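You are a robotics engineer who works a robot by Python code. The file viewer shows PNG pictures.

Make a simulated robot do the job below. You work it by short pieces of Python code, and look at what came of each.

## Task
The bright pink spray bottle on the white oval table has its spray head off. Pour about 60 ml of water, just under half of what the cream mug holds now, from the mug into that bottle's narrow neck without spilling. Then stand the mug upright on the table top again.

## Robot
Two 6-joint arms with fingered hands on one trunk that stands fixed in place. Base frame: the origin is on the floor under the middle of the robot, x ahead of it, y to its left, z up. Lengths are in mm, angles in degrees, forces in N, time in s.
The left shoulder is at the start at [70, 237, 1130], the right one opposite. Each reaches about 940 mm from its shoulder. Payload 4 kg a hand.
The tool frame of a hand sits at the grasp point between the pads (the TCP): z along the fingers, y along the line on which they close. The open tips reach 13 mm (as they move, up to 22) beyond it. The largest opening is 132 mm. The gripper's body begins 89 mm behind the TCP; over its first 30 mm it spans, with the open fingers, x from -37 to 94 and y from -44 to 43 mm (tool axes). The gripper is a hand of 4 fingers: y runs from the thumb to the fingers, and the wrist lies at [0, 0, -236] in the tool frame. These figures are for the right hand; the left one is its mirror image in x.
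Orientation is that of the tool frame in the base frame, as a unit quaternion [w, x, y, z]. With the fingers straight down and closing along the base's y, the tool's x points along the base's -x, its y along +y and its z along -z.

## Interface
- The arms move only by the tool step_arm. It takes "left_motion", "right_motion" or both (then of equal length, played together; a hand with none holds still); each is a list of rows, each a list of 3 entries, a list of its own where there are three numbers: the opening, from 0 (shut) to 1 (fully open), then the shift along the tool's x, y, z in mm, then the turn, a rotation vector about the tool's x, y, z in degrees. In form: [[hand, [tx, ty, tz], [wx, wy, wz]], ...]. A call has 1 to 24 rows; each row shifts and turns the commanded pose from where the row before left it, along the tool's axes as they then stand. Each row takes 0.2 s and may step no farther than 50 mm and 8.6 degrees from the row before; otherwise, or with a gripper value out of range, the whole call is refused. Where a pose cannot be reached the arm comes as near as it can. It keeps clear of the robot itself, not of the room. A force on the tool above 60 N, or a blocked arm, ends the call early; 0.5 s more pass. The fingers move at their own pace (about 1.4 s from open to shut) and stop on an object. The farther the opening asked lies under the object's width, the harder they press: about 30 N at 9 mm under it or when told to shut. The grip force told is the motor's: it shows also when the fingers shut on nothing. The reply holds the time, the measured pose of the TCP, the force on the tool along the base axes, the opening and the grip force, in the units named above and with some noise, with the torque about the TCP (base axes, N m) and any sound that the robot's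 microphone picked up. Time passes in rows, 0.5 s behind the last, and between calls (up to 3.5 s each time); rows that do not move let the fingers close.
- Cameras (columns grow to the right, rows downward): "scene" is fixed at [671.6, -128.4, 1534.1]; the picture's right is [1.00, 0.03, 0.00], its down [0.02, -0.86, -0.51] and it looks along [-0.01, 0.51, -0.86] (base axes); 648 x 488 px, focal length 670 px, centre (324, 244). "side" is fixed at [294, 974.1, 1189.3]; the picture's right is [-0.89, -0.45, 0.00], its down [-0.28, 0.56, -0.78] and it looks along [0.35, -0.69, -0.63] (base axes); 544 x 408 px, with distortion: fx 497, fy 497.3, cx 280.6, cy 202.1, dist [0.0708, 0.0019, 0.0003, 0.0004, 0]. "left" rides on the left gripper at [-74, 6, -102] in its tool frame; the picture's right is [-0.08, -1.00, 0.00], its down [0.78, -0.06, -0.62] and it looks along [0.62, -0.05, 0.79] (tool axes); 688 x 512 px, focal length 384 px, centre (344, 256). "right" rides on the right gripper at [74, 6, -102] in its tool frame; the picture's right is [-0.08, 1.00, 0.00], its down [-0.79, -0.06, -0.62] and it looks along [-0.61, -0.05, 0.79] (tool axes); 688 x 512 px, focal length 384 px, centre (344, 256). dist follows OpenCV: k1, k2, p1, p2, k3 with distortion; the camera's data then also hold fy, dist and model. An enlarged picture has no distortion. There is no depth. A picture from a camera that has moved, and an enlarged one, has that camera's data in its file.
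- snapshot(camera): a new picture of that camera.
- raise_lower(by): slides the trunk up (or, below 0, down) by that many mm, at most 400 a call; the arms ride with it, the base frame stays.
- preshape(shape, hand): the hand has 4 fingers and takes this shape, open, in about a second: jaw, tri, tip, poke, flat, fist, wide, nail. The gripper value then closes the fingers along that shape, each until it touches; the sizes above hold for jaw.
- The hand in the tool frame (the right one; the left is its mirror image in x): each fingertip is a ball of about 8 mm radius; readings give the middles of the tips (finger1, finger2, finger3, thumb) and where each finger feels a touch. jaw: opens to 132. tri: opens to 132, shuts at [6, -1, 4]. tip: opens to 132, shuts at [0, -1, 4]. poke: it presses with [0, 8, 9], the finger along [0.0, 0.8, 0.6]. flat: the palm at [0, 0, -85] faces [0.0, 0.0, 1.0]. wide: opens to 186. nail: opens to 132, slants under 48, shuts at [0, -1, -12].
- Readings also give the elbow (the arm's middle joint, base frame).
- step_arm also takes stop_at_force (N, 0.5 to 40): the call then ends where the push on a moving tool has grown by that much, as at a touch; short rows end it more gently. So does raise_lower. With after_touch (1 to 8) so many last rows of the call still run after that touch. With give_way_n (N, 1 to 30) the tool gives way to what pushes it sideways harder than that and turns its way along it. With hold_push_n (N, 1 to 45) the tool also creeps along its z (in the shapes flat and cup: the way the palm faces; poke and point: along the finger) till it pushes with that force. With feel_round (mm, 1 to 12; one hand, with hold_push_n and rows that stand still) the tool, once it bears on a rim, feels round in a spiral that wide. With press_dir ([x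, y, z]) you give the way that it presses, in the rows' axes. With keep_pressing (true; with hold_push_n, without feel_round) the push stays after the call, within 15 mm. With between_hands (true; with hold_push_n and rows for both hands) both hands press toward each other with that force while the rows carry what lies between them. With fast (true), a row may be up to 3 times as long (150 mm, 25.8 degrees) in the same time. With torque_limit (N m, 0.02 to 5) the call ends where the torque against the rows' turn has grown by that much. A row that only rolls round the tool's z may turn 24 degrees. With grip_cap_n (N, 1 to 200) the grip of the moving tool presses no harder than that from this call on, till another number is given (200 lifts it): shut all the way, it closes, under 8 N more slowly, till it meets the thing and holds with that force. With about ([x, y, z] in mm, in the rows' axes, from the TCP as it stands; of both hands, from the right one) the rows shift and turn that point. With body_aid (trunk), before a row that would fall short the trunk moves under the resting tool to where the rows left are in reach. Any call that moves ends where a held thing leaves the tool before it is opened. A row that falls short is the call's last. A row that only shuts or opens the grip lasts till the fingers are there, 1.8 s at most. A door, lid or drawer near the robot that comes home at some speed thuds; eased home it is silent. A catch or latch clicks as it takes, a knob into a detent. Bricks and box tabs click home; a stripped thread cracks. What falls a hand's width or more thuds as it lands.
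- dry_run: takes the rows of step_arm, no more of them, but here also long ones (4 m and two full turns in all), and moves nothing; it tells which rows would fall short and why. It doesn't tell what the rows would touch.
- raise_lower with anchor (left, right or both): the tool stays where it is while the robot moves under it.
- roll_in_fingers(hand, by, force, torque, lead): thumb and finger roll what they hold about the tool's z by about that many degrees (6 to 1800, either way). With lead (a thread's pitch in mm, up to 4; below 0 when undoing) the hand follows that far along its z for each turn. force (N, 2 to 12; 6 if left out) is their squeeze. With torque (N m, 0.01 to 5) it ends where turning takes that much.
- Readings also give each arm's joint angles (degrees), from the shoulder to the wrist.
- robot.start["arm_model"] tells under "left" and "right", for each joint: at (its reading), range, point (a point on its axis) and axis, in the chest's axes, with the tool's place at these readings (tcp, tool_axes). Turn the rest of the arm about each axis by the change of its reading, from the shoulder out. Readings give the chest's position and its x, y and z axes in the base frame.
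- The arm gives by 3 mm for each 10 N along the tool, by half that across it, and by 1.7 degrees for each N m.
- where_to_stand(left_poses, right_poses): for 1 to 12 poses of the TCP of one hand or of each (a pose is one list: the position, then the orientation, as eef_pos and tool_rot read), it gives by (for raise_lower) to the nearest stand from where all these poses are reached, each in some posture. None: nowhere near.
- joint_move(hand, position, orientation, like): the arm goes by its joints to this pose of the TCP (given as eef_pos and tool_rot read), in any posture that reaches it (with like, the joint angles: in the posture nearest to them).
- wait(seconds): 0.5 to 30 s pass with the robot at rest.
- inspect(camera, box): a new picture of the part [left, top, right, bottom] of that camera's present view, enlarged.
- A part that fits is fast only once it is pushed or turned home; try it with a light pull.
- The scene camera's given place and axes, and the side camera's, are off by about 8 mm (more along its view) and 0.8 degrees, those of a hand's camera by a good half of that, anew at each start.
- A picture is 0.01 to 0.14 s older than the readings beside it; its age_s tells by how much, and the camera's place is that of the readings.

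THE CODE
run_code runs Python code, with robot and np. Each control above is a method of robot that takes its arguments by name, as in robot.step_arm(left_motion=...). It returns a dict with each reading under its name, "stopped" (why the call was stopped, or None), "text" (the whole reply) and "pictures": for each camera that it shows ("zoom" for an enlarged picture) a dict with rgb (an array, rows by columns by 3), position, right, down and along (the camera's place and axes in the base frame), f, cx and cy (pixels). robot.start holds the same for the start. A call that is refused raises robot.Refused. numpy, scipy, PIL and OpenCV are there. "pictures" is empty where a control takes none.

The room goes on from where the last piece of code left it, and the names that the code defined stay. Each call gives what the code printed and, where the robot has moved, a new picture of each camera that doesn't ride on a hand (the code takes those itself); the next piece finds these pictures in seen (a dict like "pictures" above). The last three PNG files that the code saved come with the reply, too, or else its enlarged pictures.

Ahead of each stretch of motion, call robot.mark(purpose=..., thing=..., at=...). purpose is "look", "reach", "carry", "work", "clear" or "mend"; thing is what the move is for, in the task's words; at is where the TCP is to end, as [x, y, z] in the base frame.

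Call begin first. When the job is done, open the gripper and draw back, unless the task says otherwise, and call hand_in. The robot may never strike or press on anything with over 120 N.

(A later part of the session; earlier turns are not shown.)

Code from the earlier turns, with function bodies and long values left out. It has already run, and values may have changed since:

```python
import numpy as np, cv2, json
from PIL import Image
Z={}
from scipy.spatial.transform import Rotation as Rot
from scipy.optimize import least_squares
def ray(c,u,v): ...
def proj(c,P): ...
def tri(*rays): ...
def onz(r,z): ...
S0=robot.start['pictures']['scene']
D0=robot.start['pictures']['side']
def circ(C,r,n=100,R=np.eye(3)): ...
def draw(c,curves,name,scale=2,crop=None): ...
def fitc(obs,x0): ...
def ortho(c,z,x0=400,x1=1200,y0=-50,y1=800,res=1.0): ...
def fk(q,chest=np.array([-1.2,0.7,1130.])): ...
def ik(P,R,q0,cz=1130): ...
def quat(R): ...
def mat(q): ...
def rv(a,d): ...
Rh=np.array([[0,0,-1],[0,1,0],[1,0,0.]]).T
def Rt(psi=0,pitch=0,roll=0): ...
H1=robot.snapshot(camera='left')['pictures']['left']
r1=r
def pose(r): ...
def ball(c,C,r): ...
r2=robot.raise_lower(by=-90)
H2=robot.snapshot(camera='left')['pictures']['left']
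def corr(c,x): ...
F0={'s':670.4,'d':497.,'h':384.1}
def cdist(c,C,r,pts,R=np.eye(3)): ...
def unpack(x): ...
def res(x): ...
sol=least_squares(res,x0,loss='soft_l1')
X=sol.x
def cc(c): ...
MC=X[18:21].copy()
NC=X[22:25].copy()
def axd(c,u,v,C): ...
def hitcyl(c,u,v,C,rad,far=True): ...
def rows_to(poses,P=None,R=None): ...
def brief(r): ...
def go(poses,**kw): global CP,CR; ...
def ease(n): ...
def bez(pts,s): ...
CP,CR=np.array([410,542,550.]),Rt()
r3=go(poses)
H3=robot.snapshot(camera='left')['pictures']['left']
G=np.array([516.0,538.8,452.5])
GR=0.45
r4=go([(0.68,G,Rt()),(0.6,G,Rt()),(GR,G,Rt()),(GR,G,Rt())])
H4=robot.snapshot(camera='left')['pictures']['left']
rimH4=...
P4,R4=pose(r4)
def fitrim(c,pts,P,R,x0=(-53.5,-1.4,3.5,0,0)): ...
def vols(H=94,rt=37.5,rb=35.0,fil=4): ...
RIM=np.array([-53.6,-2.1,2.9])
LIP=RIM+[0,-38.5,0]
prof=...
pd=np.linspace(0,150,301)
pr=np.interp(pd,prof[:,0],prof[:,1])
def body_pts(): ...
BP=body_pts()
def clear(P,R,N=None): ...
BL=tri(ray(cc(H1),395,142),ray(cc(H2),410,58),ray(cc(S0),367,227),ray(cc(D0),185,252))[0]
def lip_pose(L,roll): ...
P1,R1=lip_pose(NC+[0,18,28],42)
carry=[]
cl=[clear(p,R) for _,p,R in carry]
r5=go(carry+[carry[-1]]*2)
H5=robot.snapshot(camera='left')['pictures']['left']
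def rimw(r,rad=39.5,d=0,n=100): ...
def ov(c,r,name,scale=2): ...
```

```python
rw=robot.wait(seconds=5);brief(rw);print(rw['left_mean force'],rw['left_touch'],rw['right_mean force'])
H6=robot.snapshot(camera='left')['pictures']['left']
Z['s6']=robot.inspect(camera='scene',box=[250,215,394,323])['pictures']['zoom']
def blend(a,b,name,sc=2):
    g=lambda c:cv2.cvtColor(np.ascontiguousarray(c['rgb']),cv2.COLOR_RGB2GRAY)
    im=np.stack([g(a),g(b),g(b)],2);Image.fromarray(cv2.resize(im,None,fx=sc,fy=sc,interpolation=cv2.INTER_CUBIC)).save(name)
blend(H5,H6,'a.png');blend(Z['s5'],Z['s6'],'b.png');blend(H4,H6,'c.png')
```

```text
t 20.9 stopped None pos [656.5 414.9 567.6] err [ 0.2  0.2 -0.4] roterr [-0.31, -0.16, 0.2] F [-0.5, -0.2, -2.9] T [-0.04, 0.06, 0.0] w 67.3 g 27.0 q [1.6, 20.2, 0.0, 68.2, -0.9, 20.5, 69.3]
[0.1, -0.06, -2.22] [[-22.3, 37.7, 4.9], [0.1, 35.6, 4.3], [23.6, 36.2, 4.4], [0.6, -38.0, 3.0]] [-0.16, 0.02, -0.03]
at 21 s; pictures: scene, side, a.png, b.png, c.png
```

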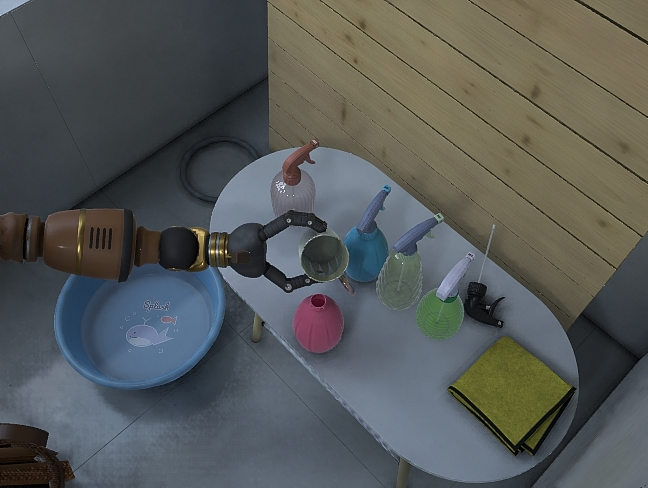

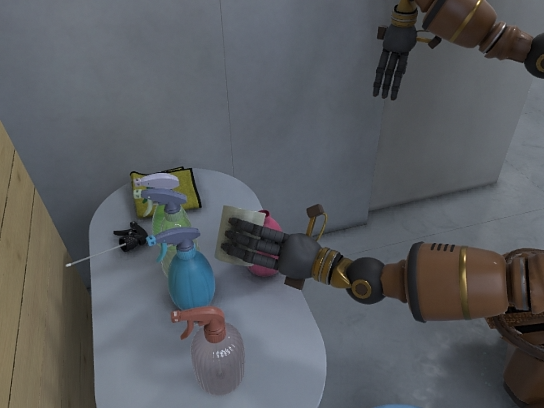

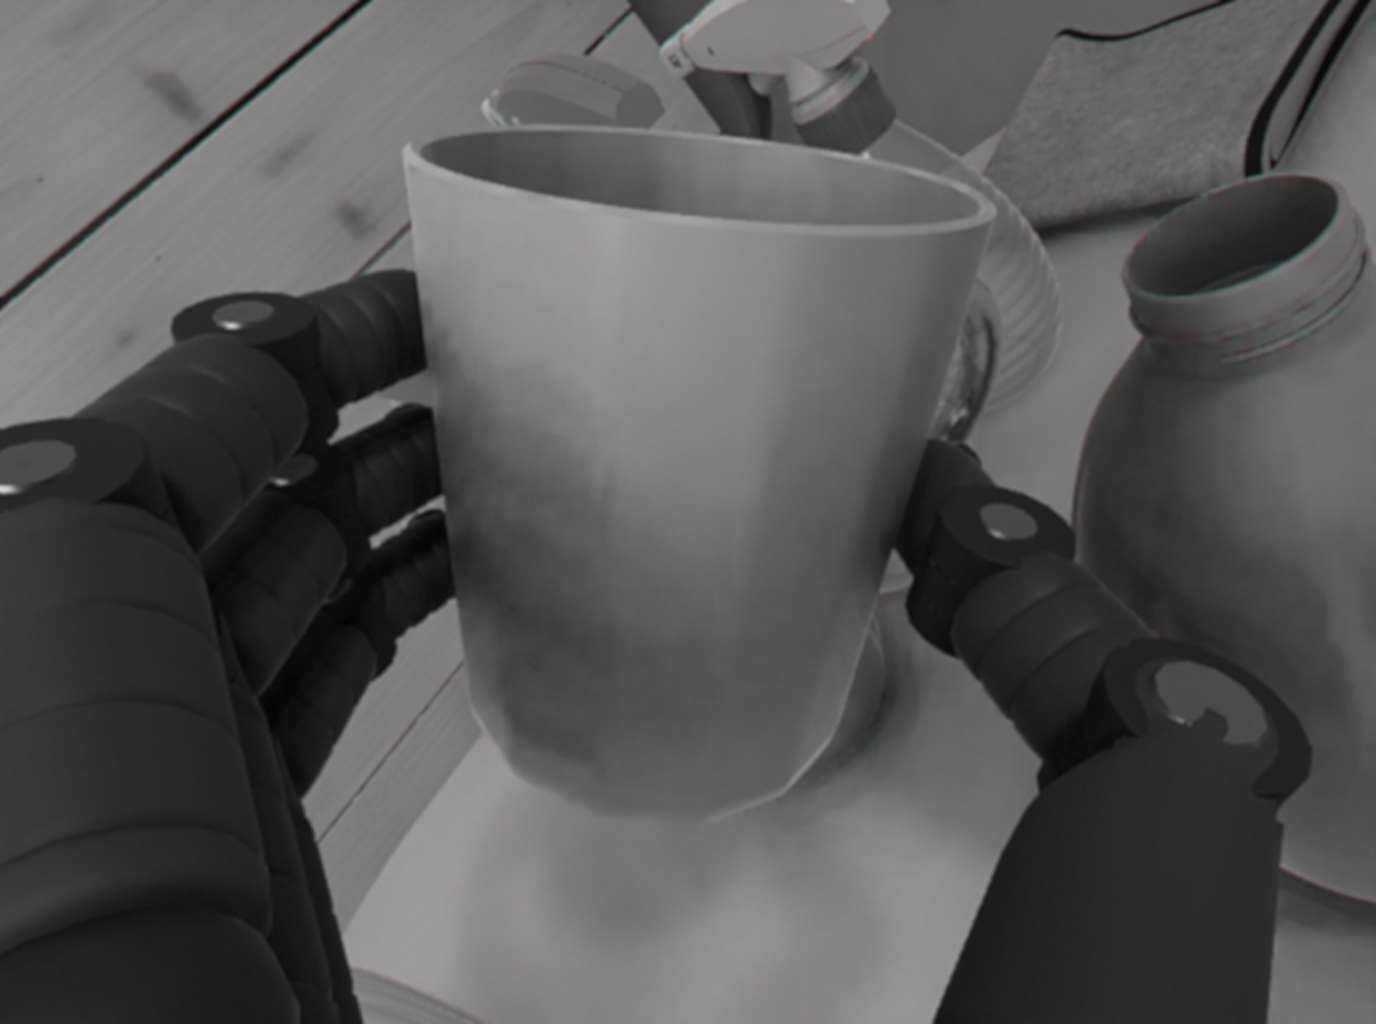

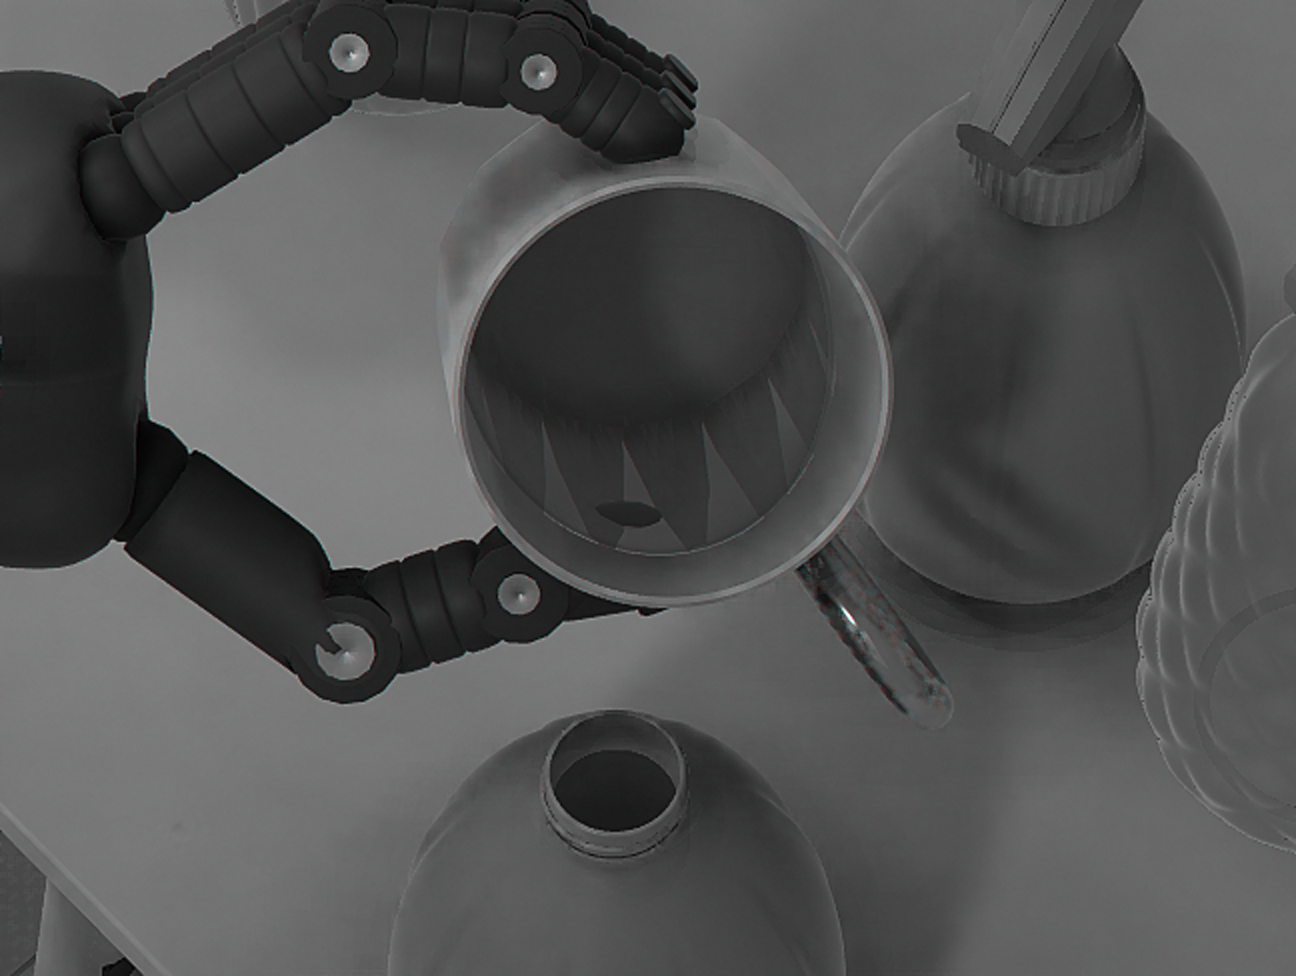

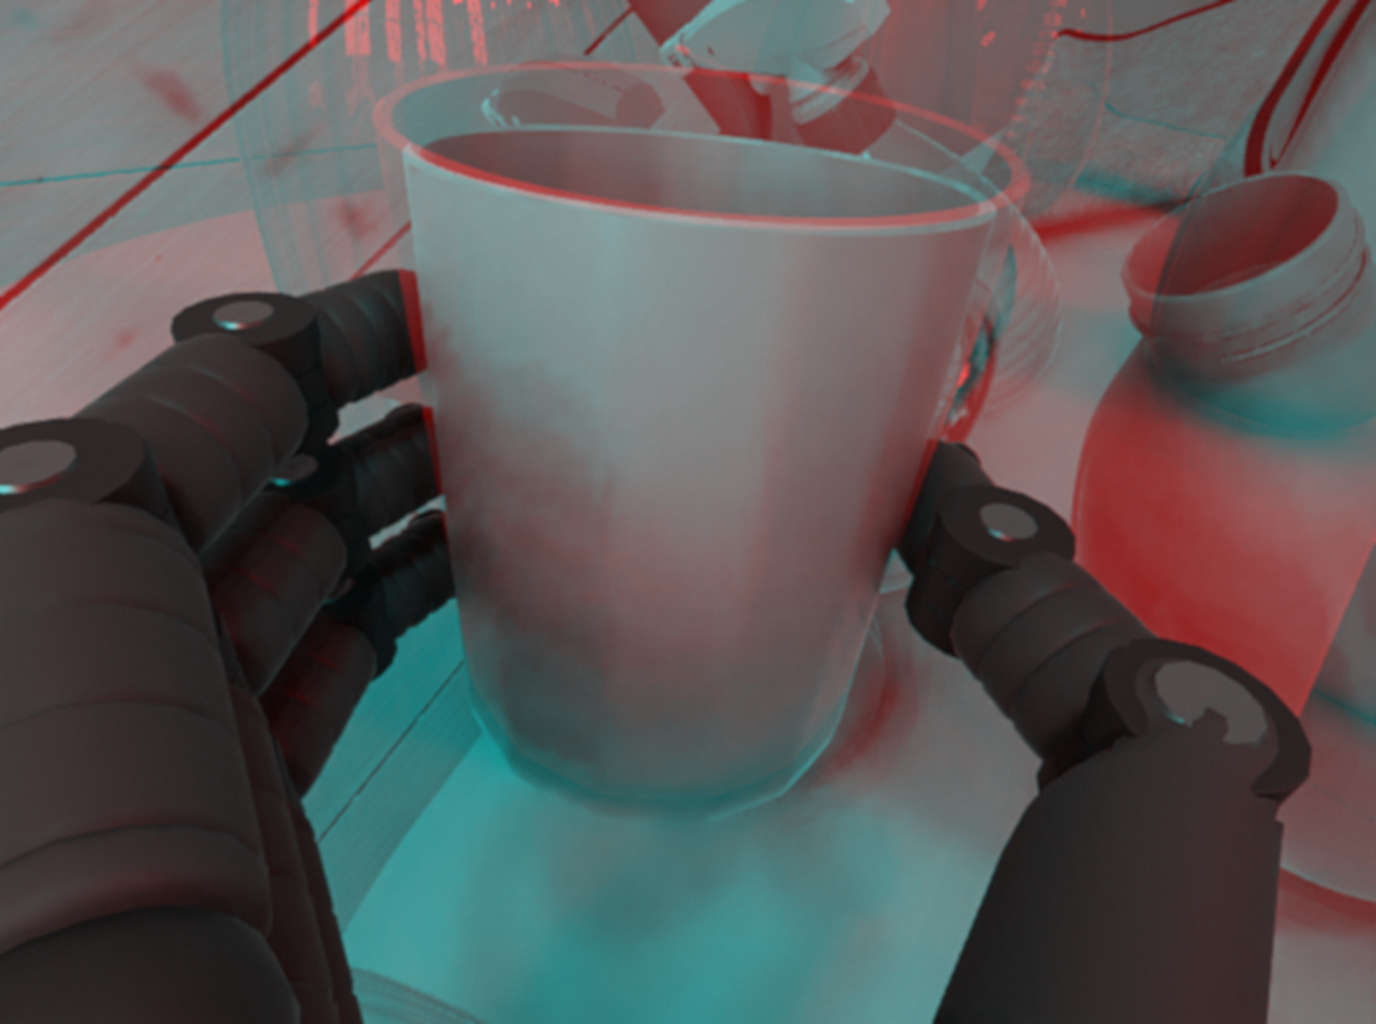

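```python
Z['h6n']=robot.inspect(camera='left',box=[545,70,688,177])['pictures']['zoom']
Z['s6z']=robot.inspect(camera='scene',box=[265,226,385,316])['pictures']['zoom']
Image.fromarray(Z['h6n']['rgb']).resize((1376,1024),Image.LANCZOS).save('a.png')
im=np.clip((Z['s6z']['rgb']/255.)**0.7*290,0,255).astype(np.uint8)
Image.fromarray(im).resize((1296,976),Image.LANCZOS).save('b.png')
blend(S0,seen['scene'],'c.png')
```

```text
at 21 s; pictures: a.png, b.png, c.png
```

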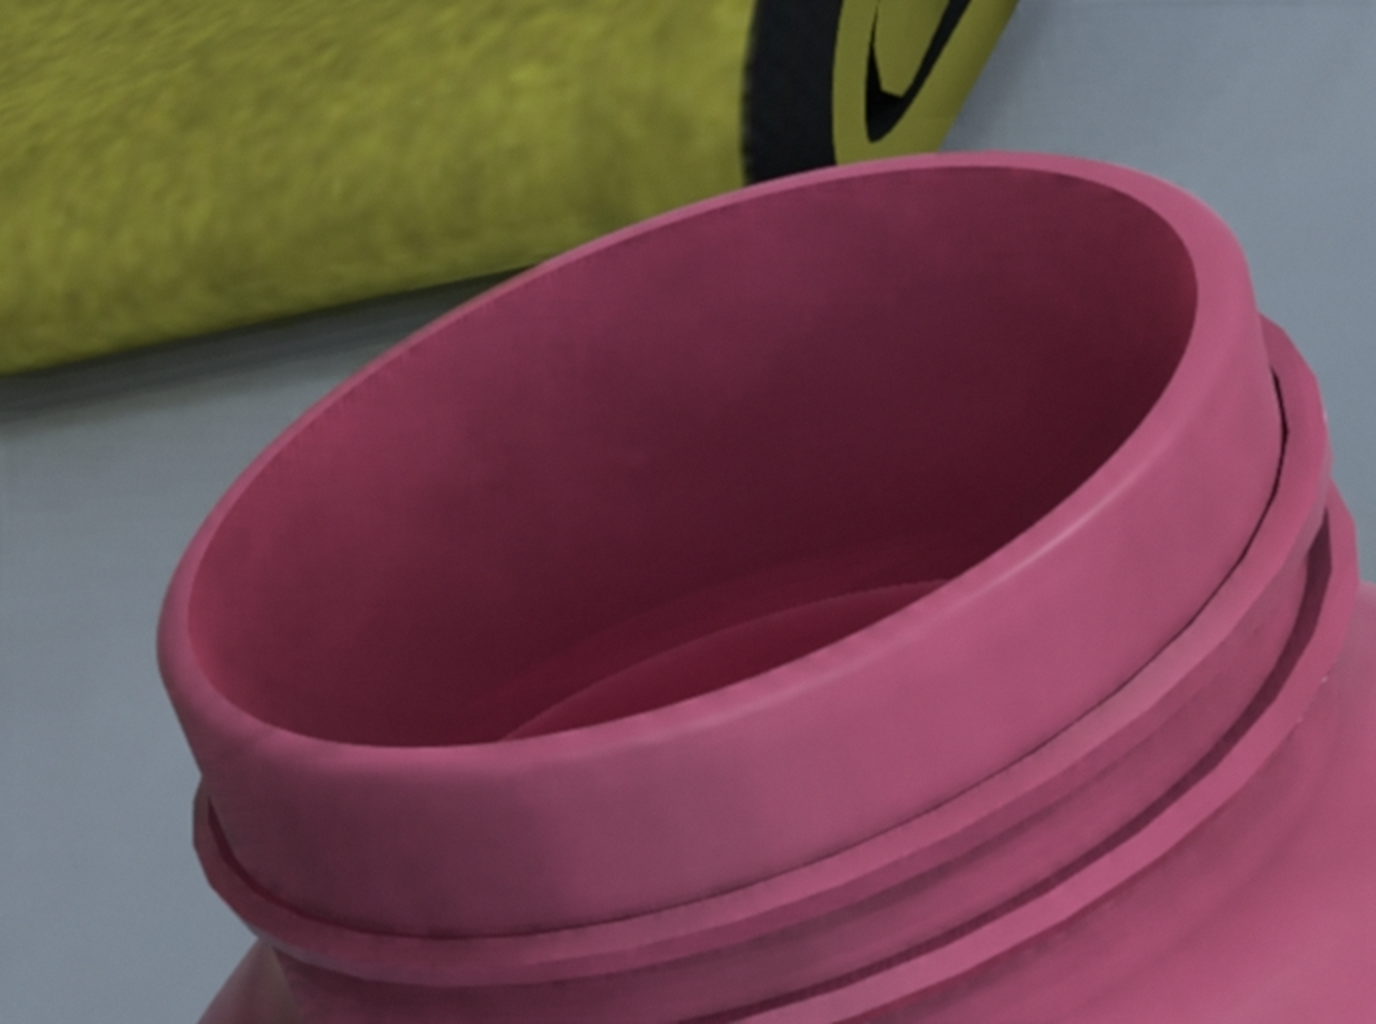

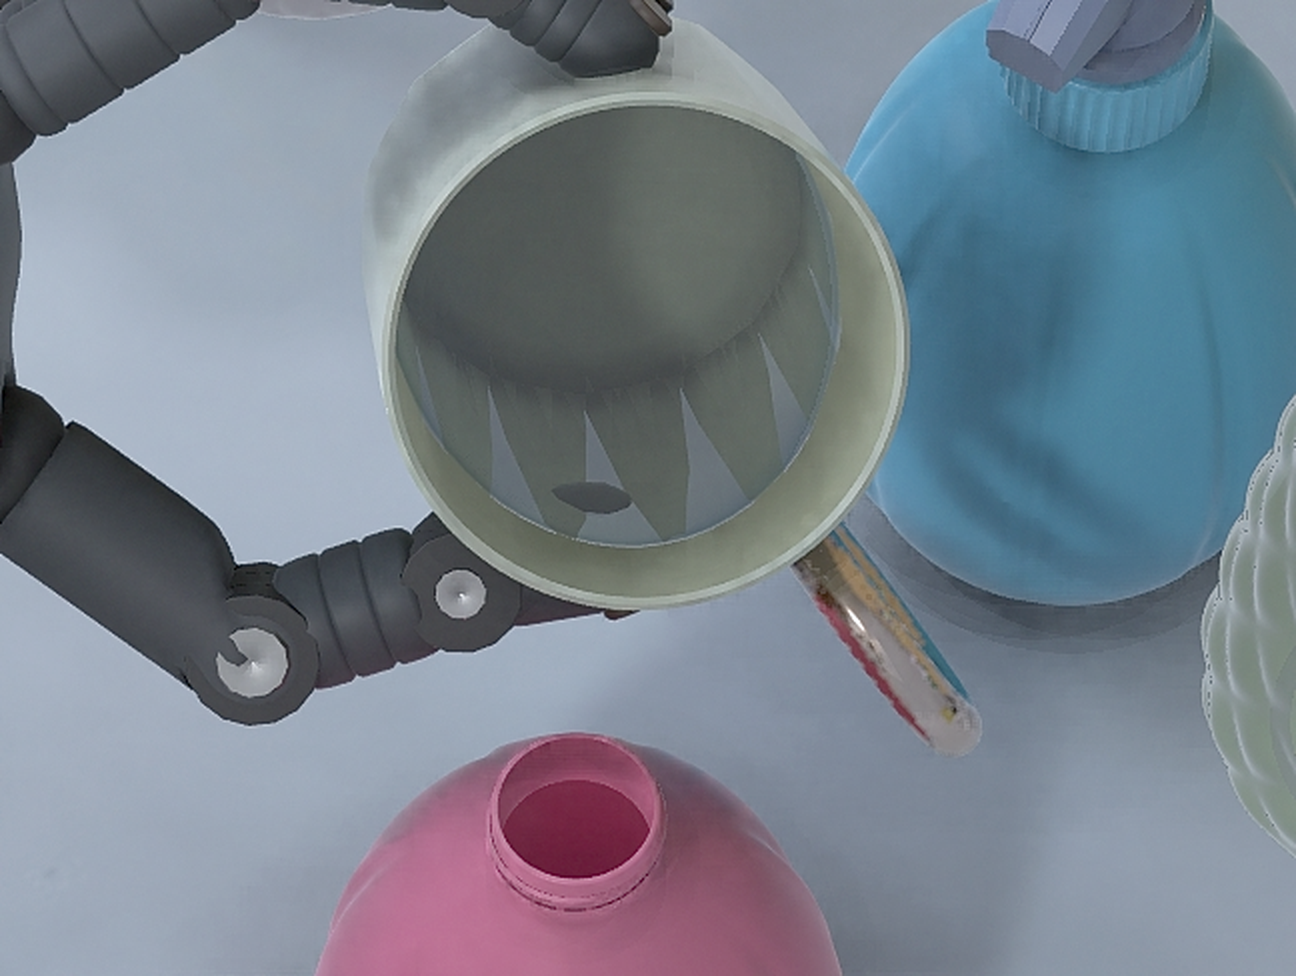

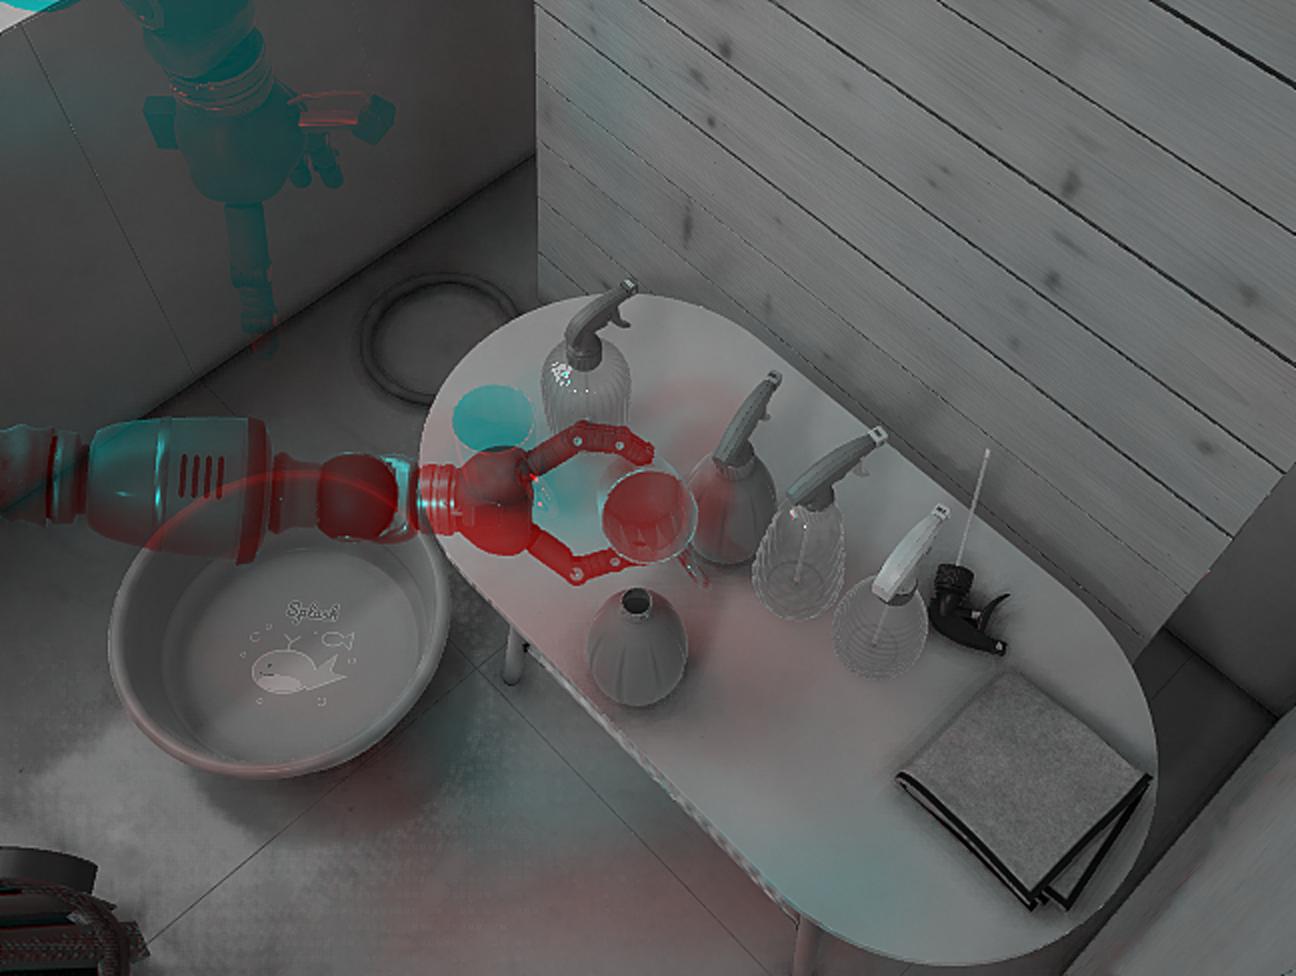

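```python
P6,R6=pose(rw)
rim6=[('h',H6,np.array([(403,153),(996,210),(560,126),(700,131),(850,156),(950,182),(860,237),(700,226),(550,204),(450,179),(450,133)])/2),
      ('s',Z['s6z'],np.array([(380,360),(910,340),(650,92),(645,609),(455,172),(832,160),(838,527),(462,540)])/2),
      ('d',Z['d5'],np.array([(241,182),(549,243),(400,207)])/2)]
nin=[('h',Z['h6n'],np.array([(188,625),(1196,285),(980,167),(700,213),(420,345),(260,475),(420,746),(700,697),(960,577),(1140,425),(260,722),(1140,200)])/2),
     ('s',Z['s6z'],np.array([(497,806),(655,806),(576,738),(576,879)])/2)]
rim3=np.array([(383,113),(1027,175),(570,58),(830,218),(460,69),(760,70),(900,99),(540,193),(680,213),(950,209)])/2
# fingertip readings of the closed hand seen by the scene camera are left out; per-picture slack for the hand views
def res2(x):
    E=unpack(x);r=list(res(x[:37]))
    Rm=R6@Rot.from_rotvec(np.radians([0,x[40],x[41]])).as_matrix()@Rh.T;C=P6+R6@x[37:40]
    for k,c,p in rim6: r+=list(cdist(corr(c,E[k]),C,x[21],p,Rm)*F0[k]/c['f']/(0.8 if k=='h' else 0.3))
    for k,c,p in nin: r+=list(cdist(corr(c,E[k]),x[22:25],x[42],p)*F0[k]/c['f']/(0.8 if k=='h' else 0.2))
    r+=list(cdist(corr(H3,E['h']),x[18:21],x[21],rim3)/2.0)
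    r+=[(x[25]-x[42]-0.8)/0.2]
    return np.array(r)
sol2=least_squares(res2,np.r_[X,-50,-2,11,-7,0,12],loss='soft_l1');X2=sol2.x
np.set_printoptions(precision=2,suppress=True)
print(unpack(X2),X2[18:28],X2[37:]);print(sol2.fun[len(sol.fun):]);print(np.abs(sol2.fun[:len(sol.fun)]).max())
E=unpack(X2);MC=X2[18:21].copy();NC=X2[22:25].copy()
RIM=X2[37:40].copy();RMT=Rot.from_rotvec(np.radians([0,X2[40],X2[41]])).as_matrix()@Rh.T
def mugw(P,R): return P+R@RIM,R@RMT
def lowlip(P,R,rad=38.5):
    C,M=mugw(P,R);a=M[:,2];d=np.array([0,0,-1.])+a*a[2];d/=np.linalg.norm(d)
    return C+rad*d,np.degrees(np.arccos(a[2])),np.degrees(np.arctan2(a[1],a[0]))
print(lowlip(P6,R6),NC)
def rimw(r,rad=None,d=0,n=100):
    C,M=mugw(*pose(r));return circ(C-d*M[:,2],X2[21] if rad is None else rad,n,M)
def ov(c,r,name,scale=2,extra=[]): return draw(cc(c),[(rimw(r),(255,0,0)),(circ(NC,X2[42],40),(255,255,0)),(lowlip(*pose(r))[0][None],(0,255,255))]+extra,name,scale)
ov(H6,rw,'a.png',extra=[(rimw(rw,34,100),(0,255,0))]);ov(Z['s6z'],rw,'b.png',extra=[(rimw(rw,34,100),(0,255,0)),(rimw(rw,33,94),(0,255,255))]);ov(Z['d5'],rw,'c.png',extra=[(rimw(rw,36,98),(0,255,0))]);
```

```text
{'s': array([  3.04,   9.47, -19.53,  -0.14,   0.3 ,   0.04]), 'd': array([ 2.66,  4.05,  4.94, -0.04, -0.24,  0.21]), 'h': array([ 2.43,  0.67, -2.32,  0.26,  0.19, -0.11])} [520.8  537.48 505.9   39.72 659.48 329.43 554.07  12.7    8.17   8.27] [-47.63  -1.72  12.14   5.83   0.77  11.91]
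[ 0.39 -0.01 -0.14  2.34  0.3  -0.19  0.98 -0.17 -0.38 -0.32 -1.77  0.25
 -0.08 -0.26  0.06  0.5   0.54  0.71 -0.09 -1.89 -0.2  -1.47  0.23  0.01
 -0.06  0.15 -0.16  0.02 -0.5  -0.1   0.02  0.02  0.02  0.25  0.53 -0.16
 -0.21 -0.4  -0.55  1.16  1.78 -0.01  0.93  1.92  1.36  1.38  0.79 -0.07
 -0.04]
3.5894495348682462
(array([672.89, 354.03, 575.92]), np.float64(42.76288520675996), np.float64(-81.37525973422163)) [659.48 329.43 554.07]
at 21 s; pictures: a.png, b.png, c.png
```

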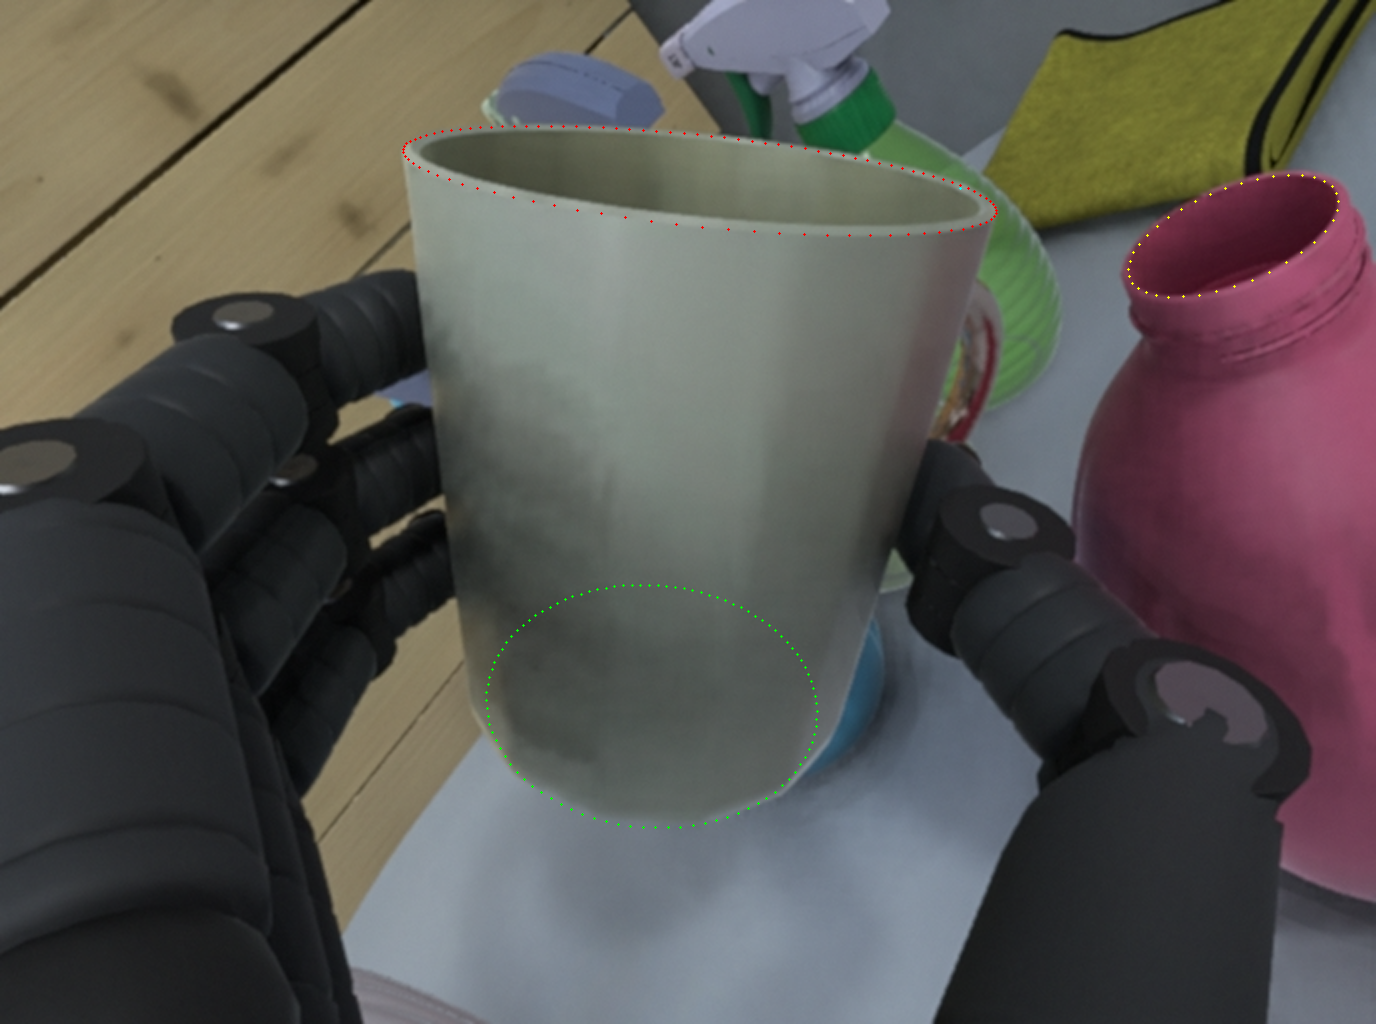

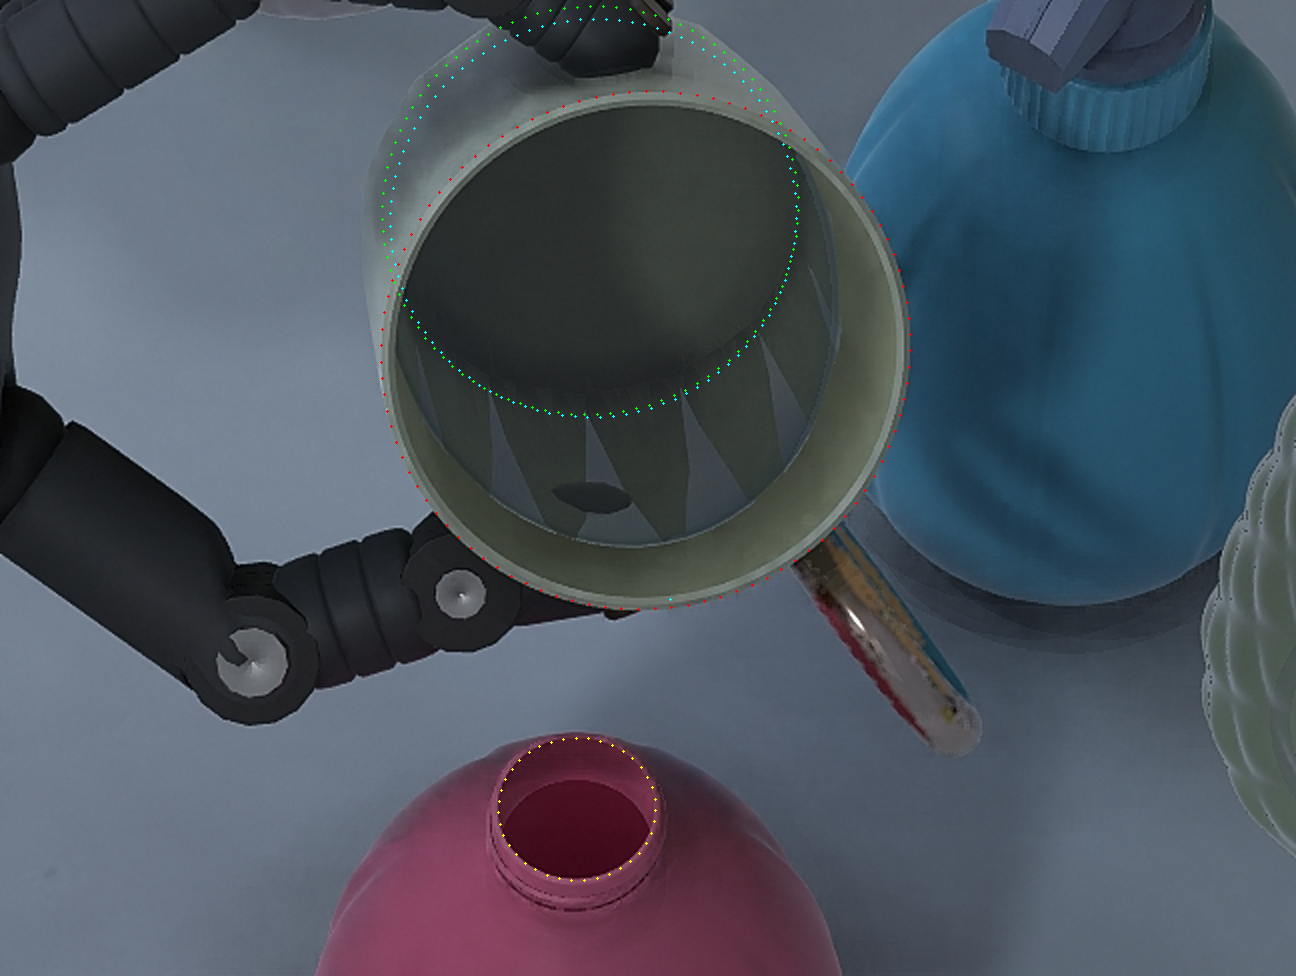

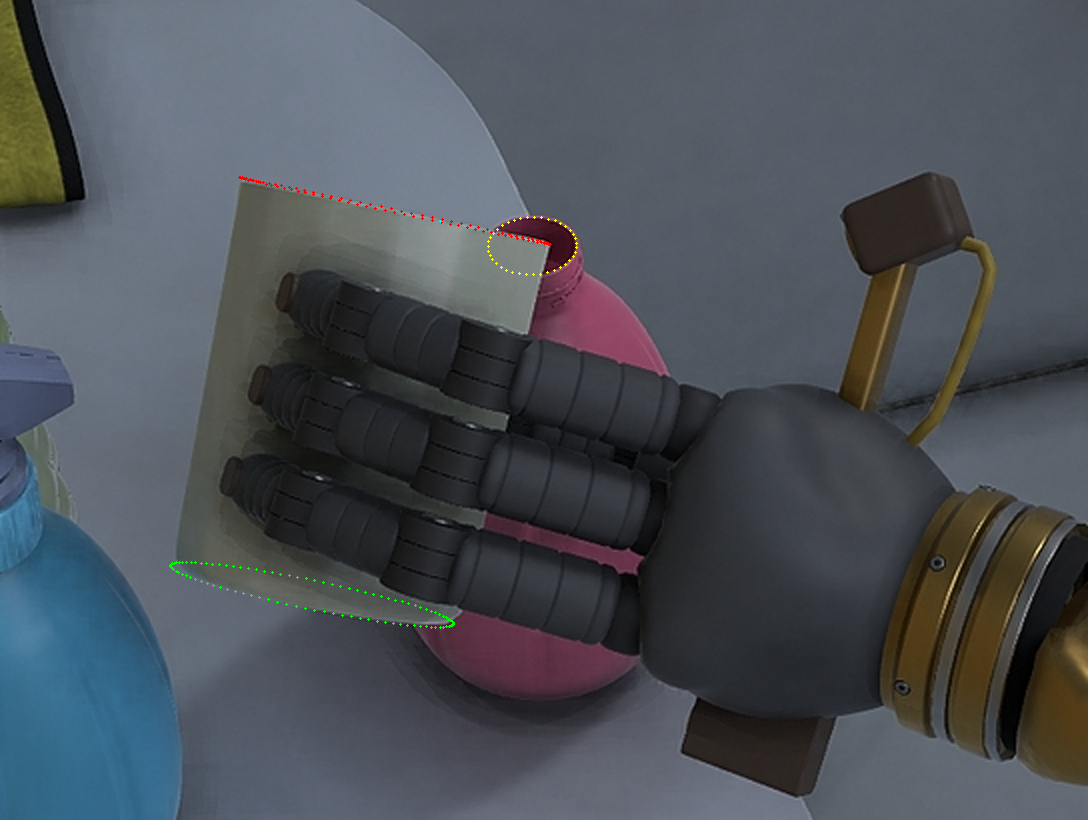

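```python
np.set_printoptions(precision=1,suppress=True)
t=np.radians(np.arange(0,360,3))
BP['mug']=(np.vstack([np.stack([(39.7-d*.025)*np.cos(t),(39.7-d*.025)*np.sin(t),0*t-d],1) for d in np.arange(0,104,1.5)])@RMT.T+RIM,0)
hd=np.array([np.cos(np.radians(-51.5)),np.sin(np.radians(-51.5)),0])
BP['handle']=(np.array([hd*(66+24*np.cos(a))+[0,0,-46+24*np.sin(a)] for a in t])@RMT.T+RIM,6)
OFFP=P6-CP; OFFR=R6@CR.T   # measured minus commanded
def aim(tilt,back,up,side=0):
    lo_,hi_=0,100
    for _ in range(40):
        m=(lo_+hi_)/2
        if lowlip(np.zeros(3),OFFR@Rt(0,0,m))[1]<tilt: lo_=m
        else: hi_=m
    R=Rt(0,0,m);L,th,az=lowlip(np.zeros(3),OFFR@R);d=np.array([np.cos(np.radians(az)),np.sin(np.radians(az)),0])
    return NC-back*d+[side,0,up]-L-OFFP,R
def status(r):
    L,th,az=lowlip(*pose(r));print('lip-neck',L-NC,'tilt',round(th,2),'az',round(az,1),clear(*pose(r)))
for a in [(55,6,11),(58,5,9.5),(60,5,8.5),(65,4.5,7.5),(70,4.5,7)]:
    p,R=aim(*a);print(a,p,clear(p+OFFP,OFFR@R))
p2,R2=aim(55,6,11)
from scipy.spatial.transform import Slerp
def interp(Ra,Rb,s): return Ra@Rot.from_rotvec(Rot.from_matrix(Ra.T@Rb).as_rotvec()*s).as_matrix()
seg=[(GR,CP+(p2-CP)*s+[0,0,8*s*(1-s)],interp(CR,R2,s)) for s in ease(12)]
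cl=[clear(p+OFFP,OFFR@R) for _,p,R in seg];print({k:min(c[k] for c in cl) for k in cl[0]})
```

```text
(55, 6, 11) [643.5 396.6 570.4] {'mug': 4.3, 'handle': 13.0, 'thumb': 9.3, 'fingers': 77.4, 'red': 91.7, 'blue': 64.6, 'zmin': 504.5}
(58, 5, 9.5) [644.  395.3 572.1] {'mug': 3.1, 'handle': 13.3, 'thumb': 9.9, 'fingers': 76.3, 'red': 93.1, 'blue': 64.2, 'zmin': 505.0}
(60, 5, 8.5) [644.1 395.  573.3] {'mug': 2.6, 'handle': 13.7, 'thumb': 10.9, 'fingers': 75.9, 'red': 93.4, 'blue': 63.8, 'zmin': 505.5}
(65, 4.5, 7.5) [644.6 393.4 577.6] {'mug': 2.4, 'handle': 15.3, 'thumb': 13.5, 'fingers': 75.8, 'red': 95.5, 'blue': 63.2, 'zmin': 508.2}
(70, 4.5, 7) [645.1 391.9 582.3] {'mug': 2.9, 'handle': 17.1, 'thumb': 16.8, 'fingers': 76.3, 'red': 98.1, 'blue': 62.8, 'zmin': 511.8}
{'mug': 4.3, 'handle': 13.0, 'thumb': 9.3, 'fingers': 77.4, 'red': 76.6, 'blue': 48.9, 'zmin': 501.1}
at 21 s; pictures: none, as the robot has not moved
```

```python
robot.mark(purpose='work',thing='pour water from the cream mug into the pink spray bottle',at=[float(v) for v in aim(69.5,4.5,7)[0]])
r7=go(seg+[seg[-1]]);status(r7)
def look(r,tag):
    h=robot.snapshot(camera='left')['pictures']['left']
    hz=robot.inspect(camera='left',box=[430,45,630,195])['pictures']['zoom']
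    sz=robot.inspect(camera='scene',box=[262,245,374,329])['pictures']['zoom']
    Z['H'+tag]=h;Z['hz'+tag]=hz;Z['sz'+tag]=sz
    ov(hz,r,'a.png')
    b=dict(sz);b['rgb']=np.clip((sz['rgb']/255.)**0.7*290,0,255).astype(np.uint8);ov(b,r,'b.png')
    ov(h,r,'c.png',1)
look(r7,'7')
```

```text
t 23.6 stopped None pos [643.6 397.1 570. ] err [ 0.1  0.5 -0.4] roterr [-0.2, 0.07, -0.14] F [0.4, 0.3, -2.6] T [0.0, 0.02, 0.01] w 67.3 g 26.5 q [-1.3, 19.1, 0.0, 72.8, 0.9, 18.4, 54.1]
lip-neck [-1.1  6.2 10.8] tilt 55.13 az -83.0 {'mug': 4.4, 'handle': 12.3, 'thumb': 9.6, 'fingers': 77.5, 'red': 91.5, 'blue': 64.5, 'zmin': 504.2}
at 24 s; pictures: scene, side, a.png, b.png, c.png
```

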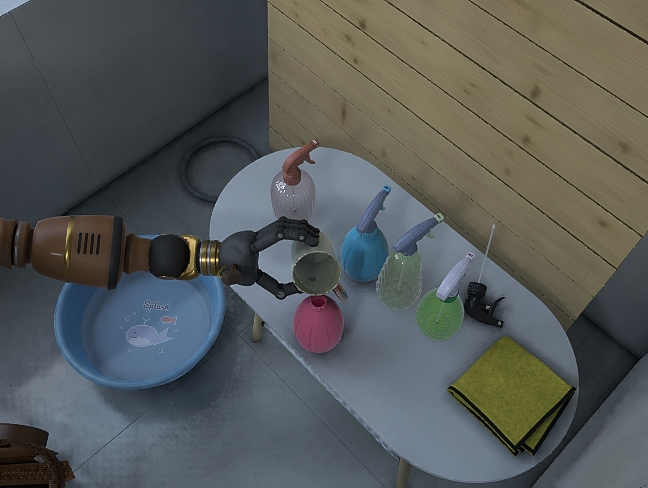

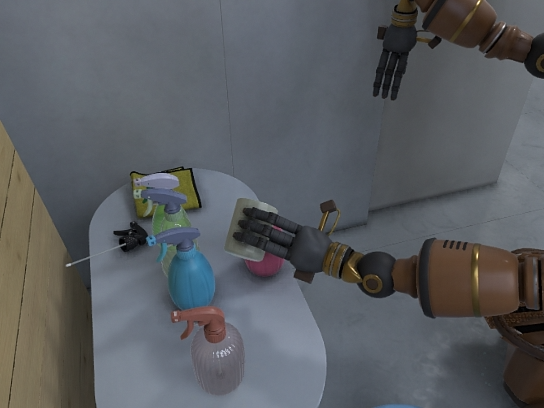

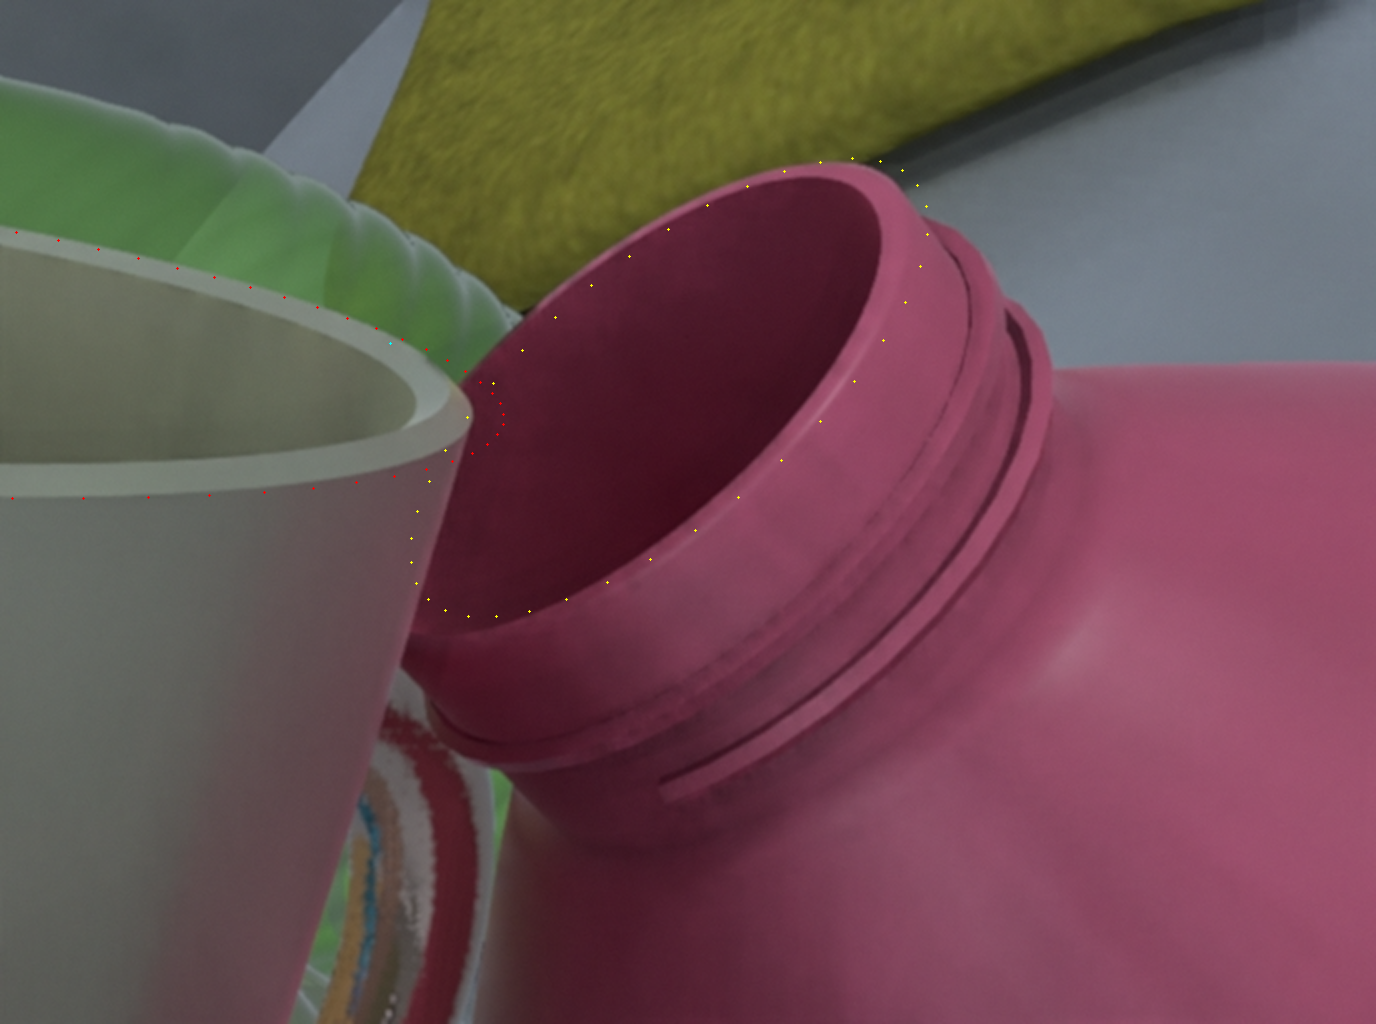

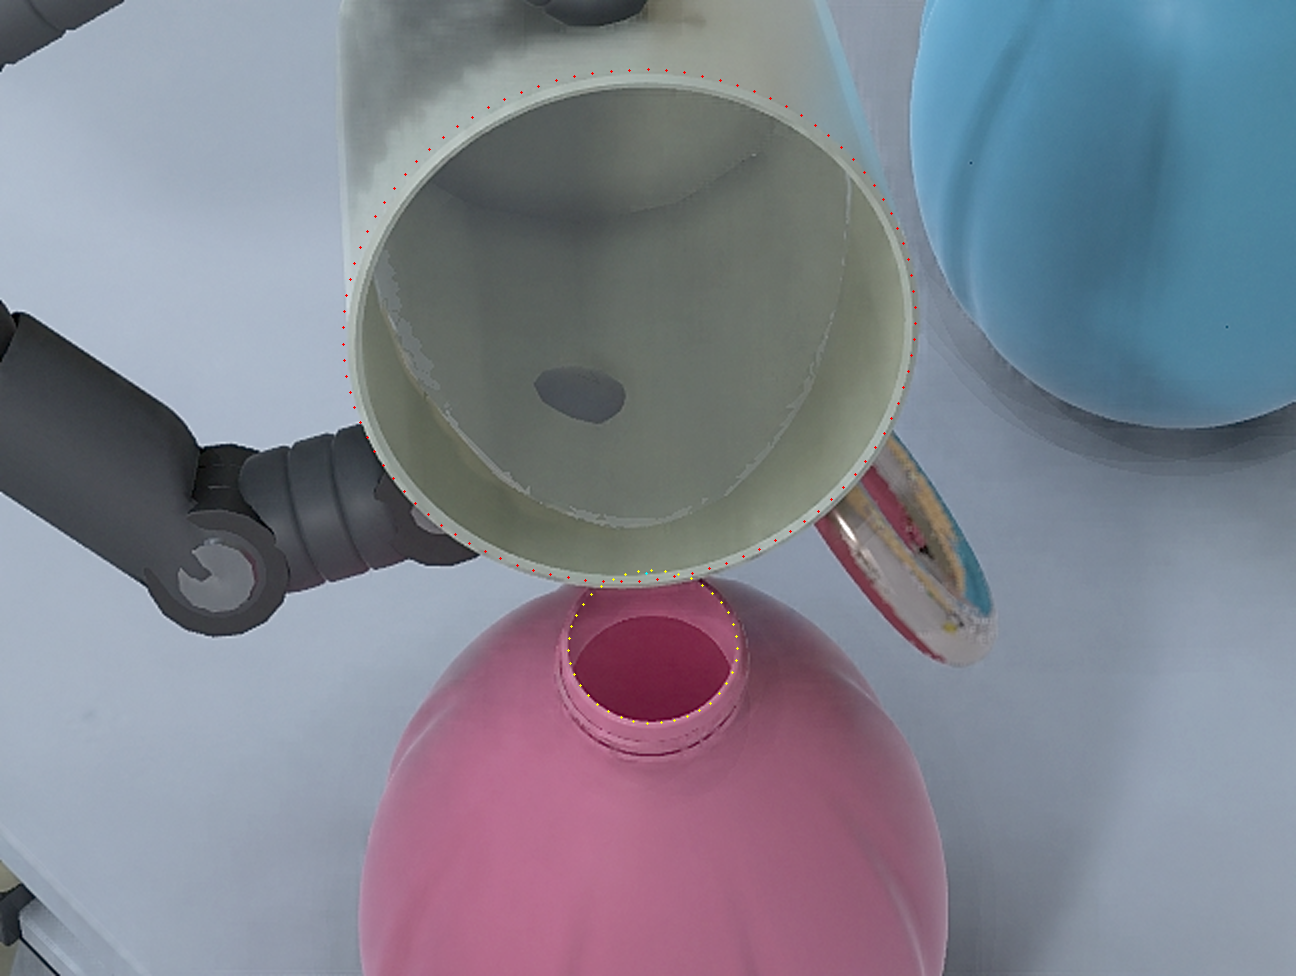

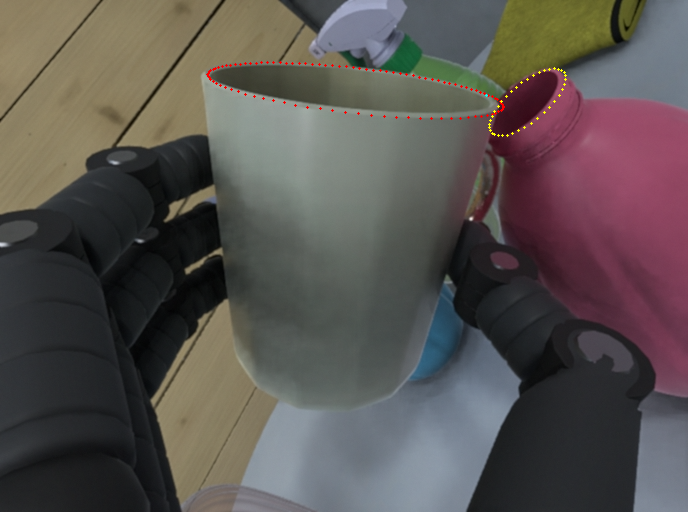

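```python
blend(H6,Z['H7'],'c.png')
def camtool(c,r):
    P,R=pose(r);return R.T@(c['position']-P),np.round(R.T@c['along'],4).tolist(),np.round(R.T@c['right'],4).tolist()
for c,r in [(H1,r1),(H2,r2),(H3,r3),(H4,r4),(H5,r5),(H6,rw),(Z['h6n'],rw),(Z['H7'],r7),(Z['hz7'],r7)]: print(camtool(c,r),c['position'],c['age_s'])
rs=robot.snapshot(camera='left');print(rs.keys())
```

```text
(array([ -72.9,    5.1, -100.4]), [0.6154, -0.0494, 0.7867], [-0.0777, -0.997, -0.002]) [309.1 546.7 713.2] 0.036
(array([ -73.3,    6.6, -101.2]), [0.6163, -0.0509, 0.7859], [-0.078, -0.9969, -0.0035]) [308.5 548.2 623.8] 0.049
(array([ -73.6,    5.8, -101. ]), [0.6143, -0.0474, 0.7877], [-0.0777, -0.997, 0.0006]) [413.  543.7 525.4] 0.037
(array([ -72.8,    4.3, -101.5]), [0.6146, -0.048, 0.7874], [-0.0783, -0.997, 0.0003]) [414.7 543.5 525.4] 0.036
(array([ -74. ,    5.5, -100.7]), [0.6138, -0.0499, 0.7879], [-0.0758, -0.9971, -0.0041]) [556.  369.2 626.2] 0.051
(array([ -74.1,    5.4, -100.5]), [0.6148, -0.0481, 0.7872], [-0.0761, -0.9971, -0.0017]) [556.  369.3 626.2] 0.048
(array([ -74.1,    5.4, -100.5]), [0.6148, -0.0481, 0.7872], [-0.0761, -0.9971, -0.0017]) [556.  369.3 626.2] 0.048
(array([ -74.1,    6.6, -100.7]), [0.6153, -0.0486, 0.7867], [-0.0792, -0.9968, 0.0003]) [542.8 341.2 618.9] 0.047
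(array([ -74.1,    6.6, -100.7]), [0.6153, -0.0486, 0.7867], [-0.0792, -0.9968, 0.0003]) [542.8 341.2 618.9] 0.047
dict_keys(['stopped', 'text', 'taken', 'pictures'])
at 24 s; pictures: c.png
```

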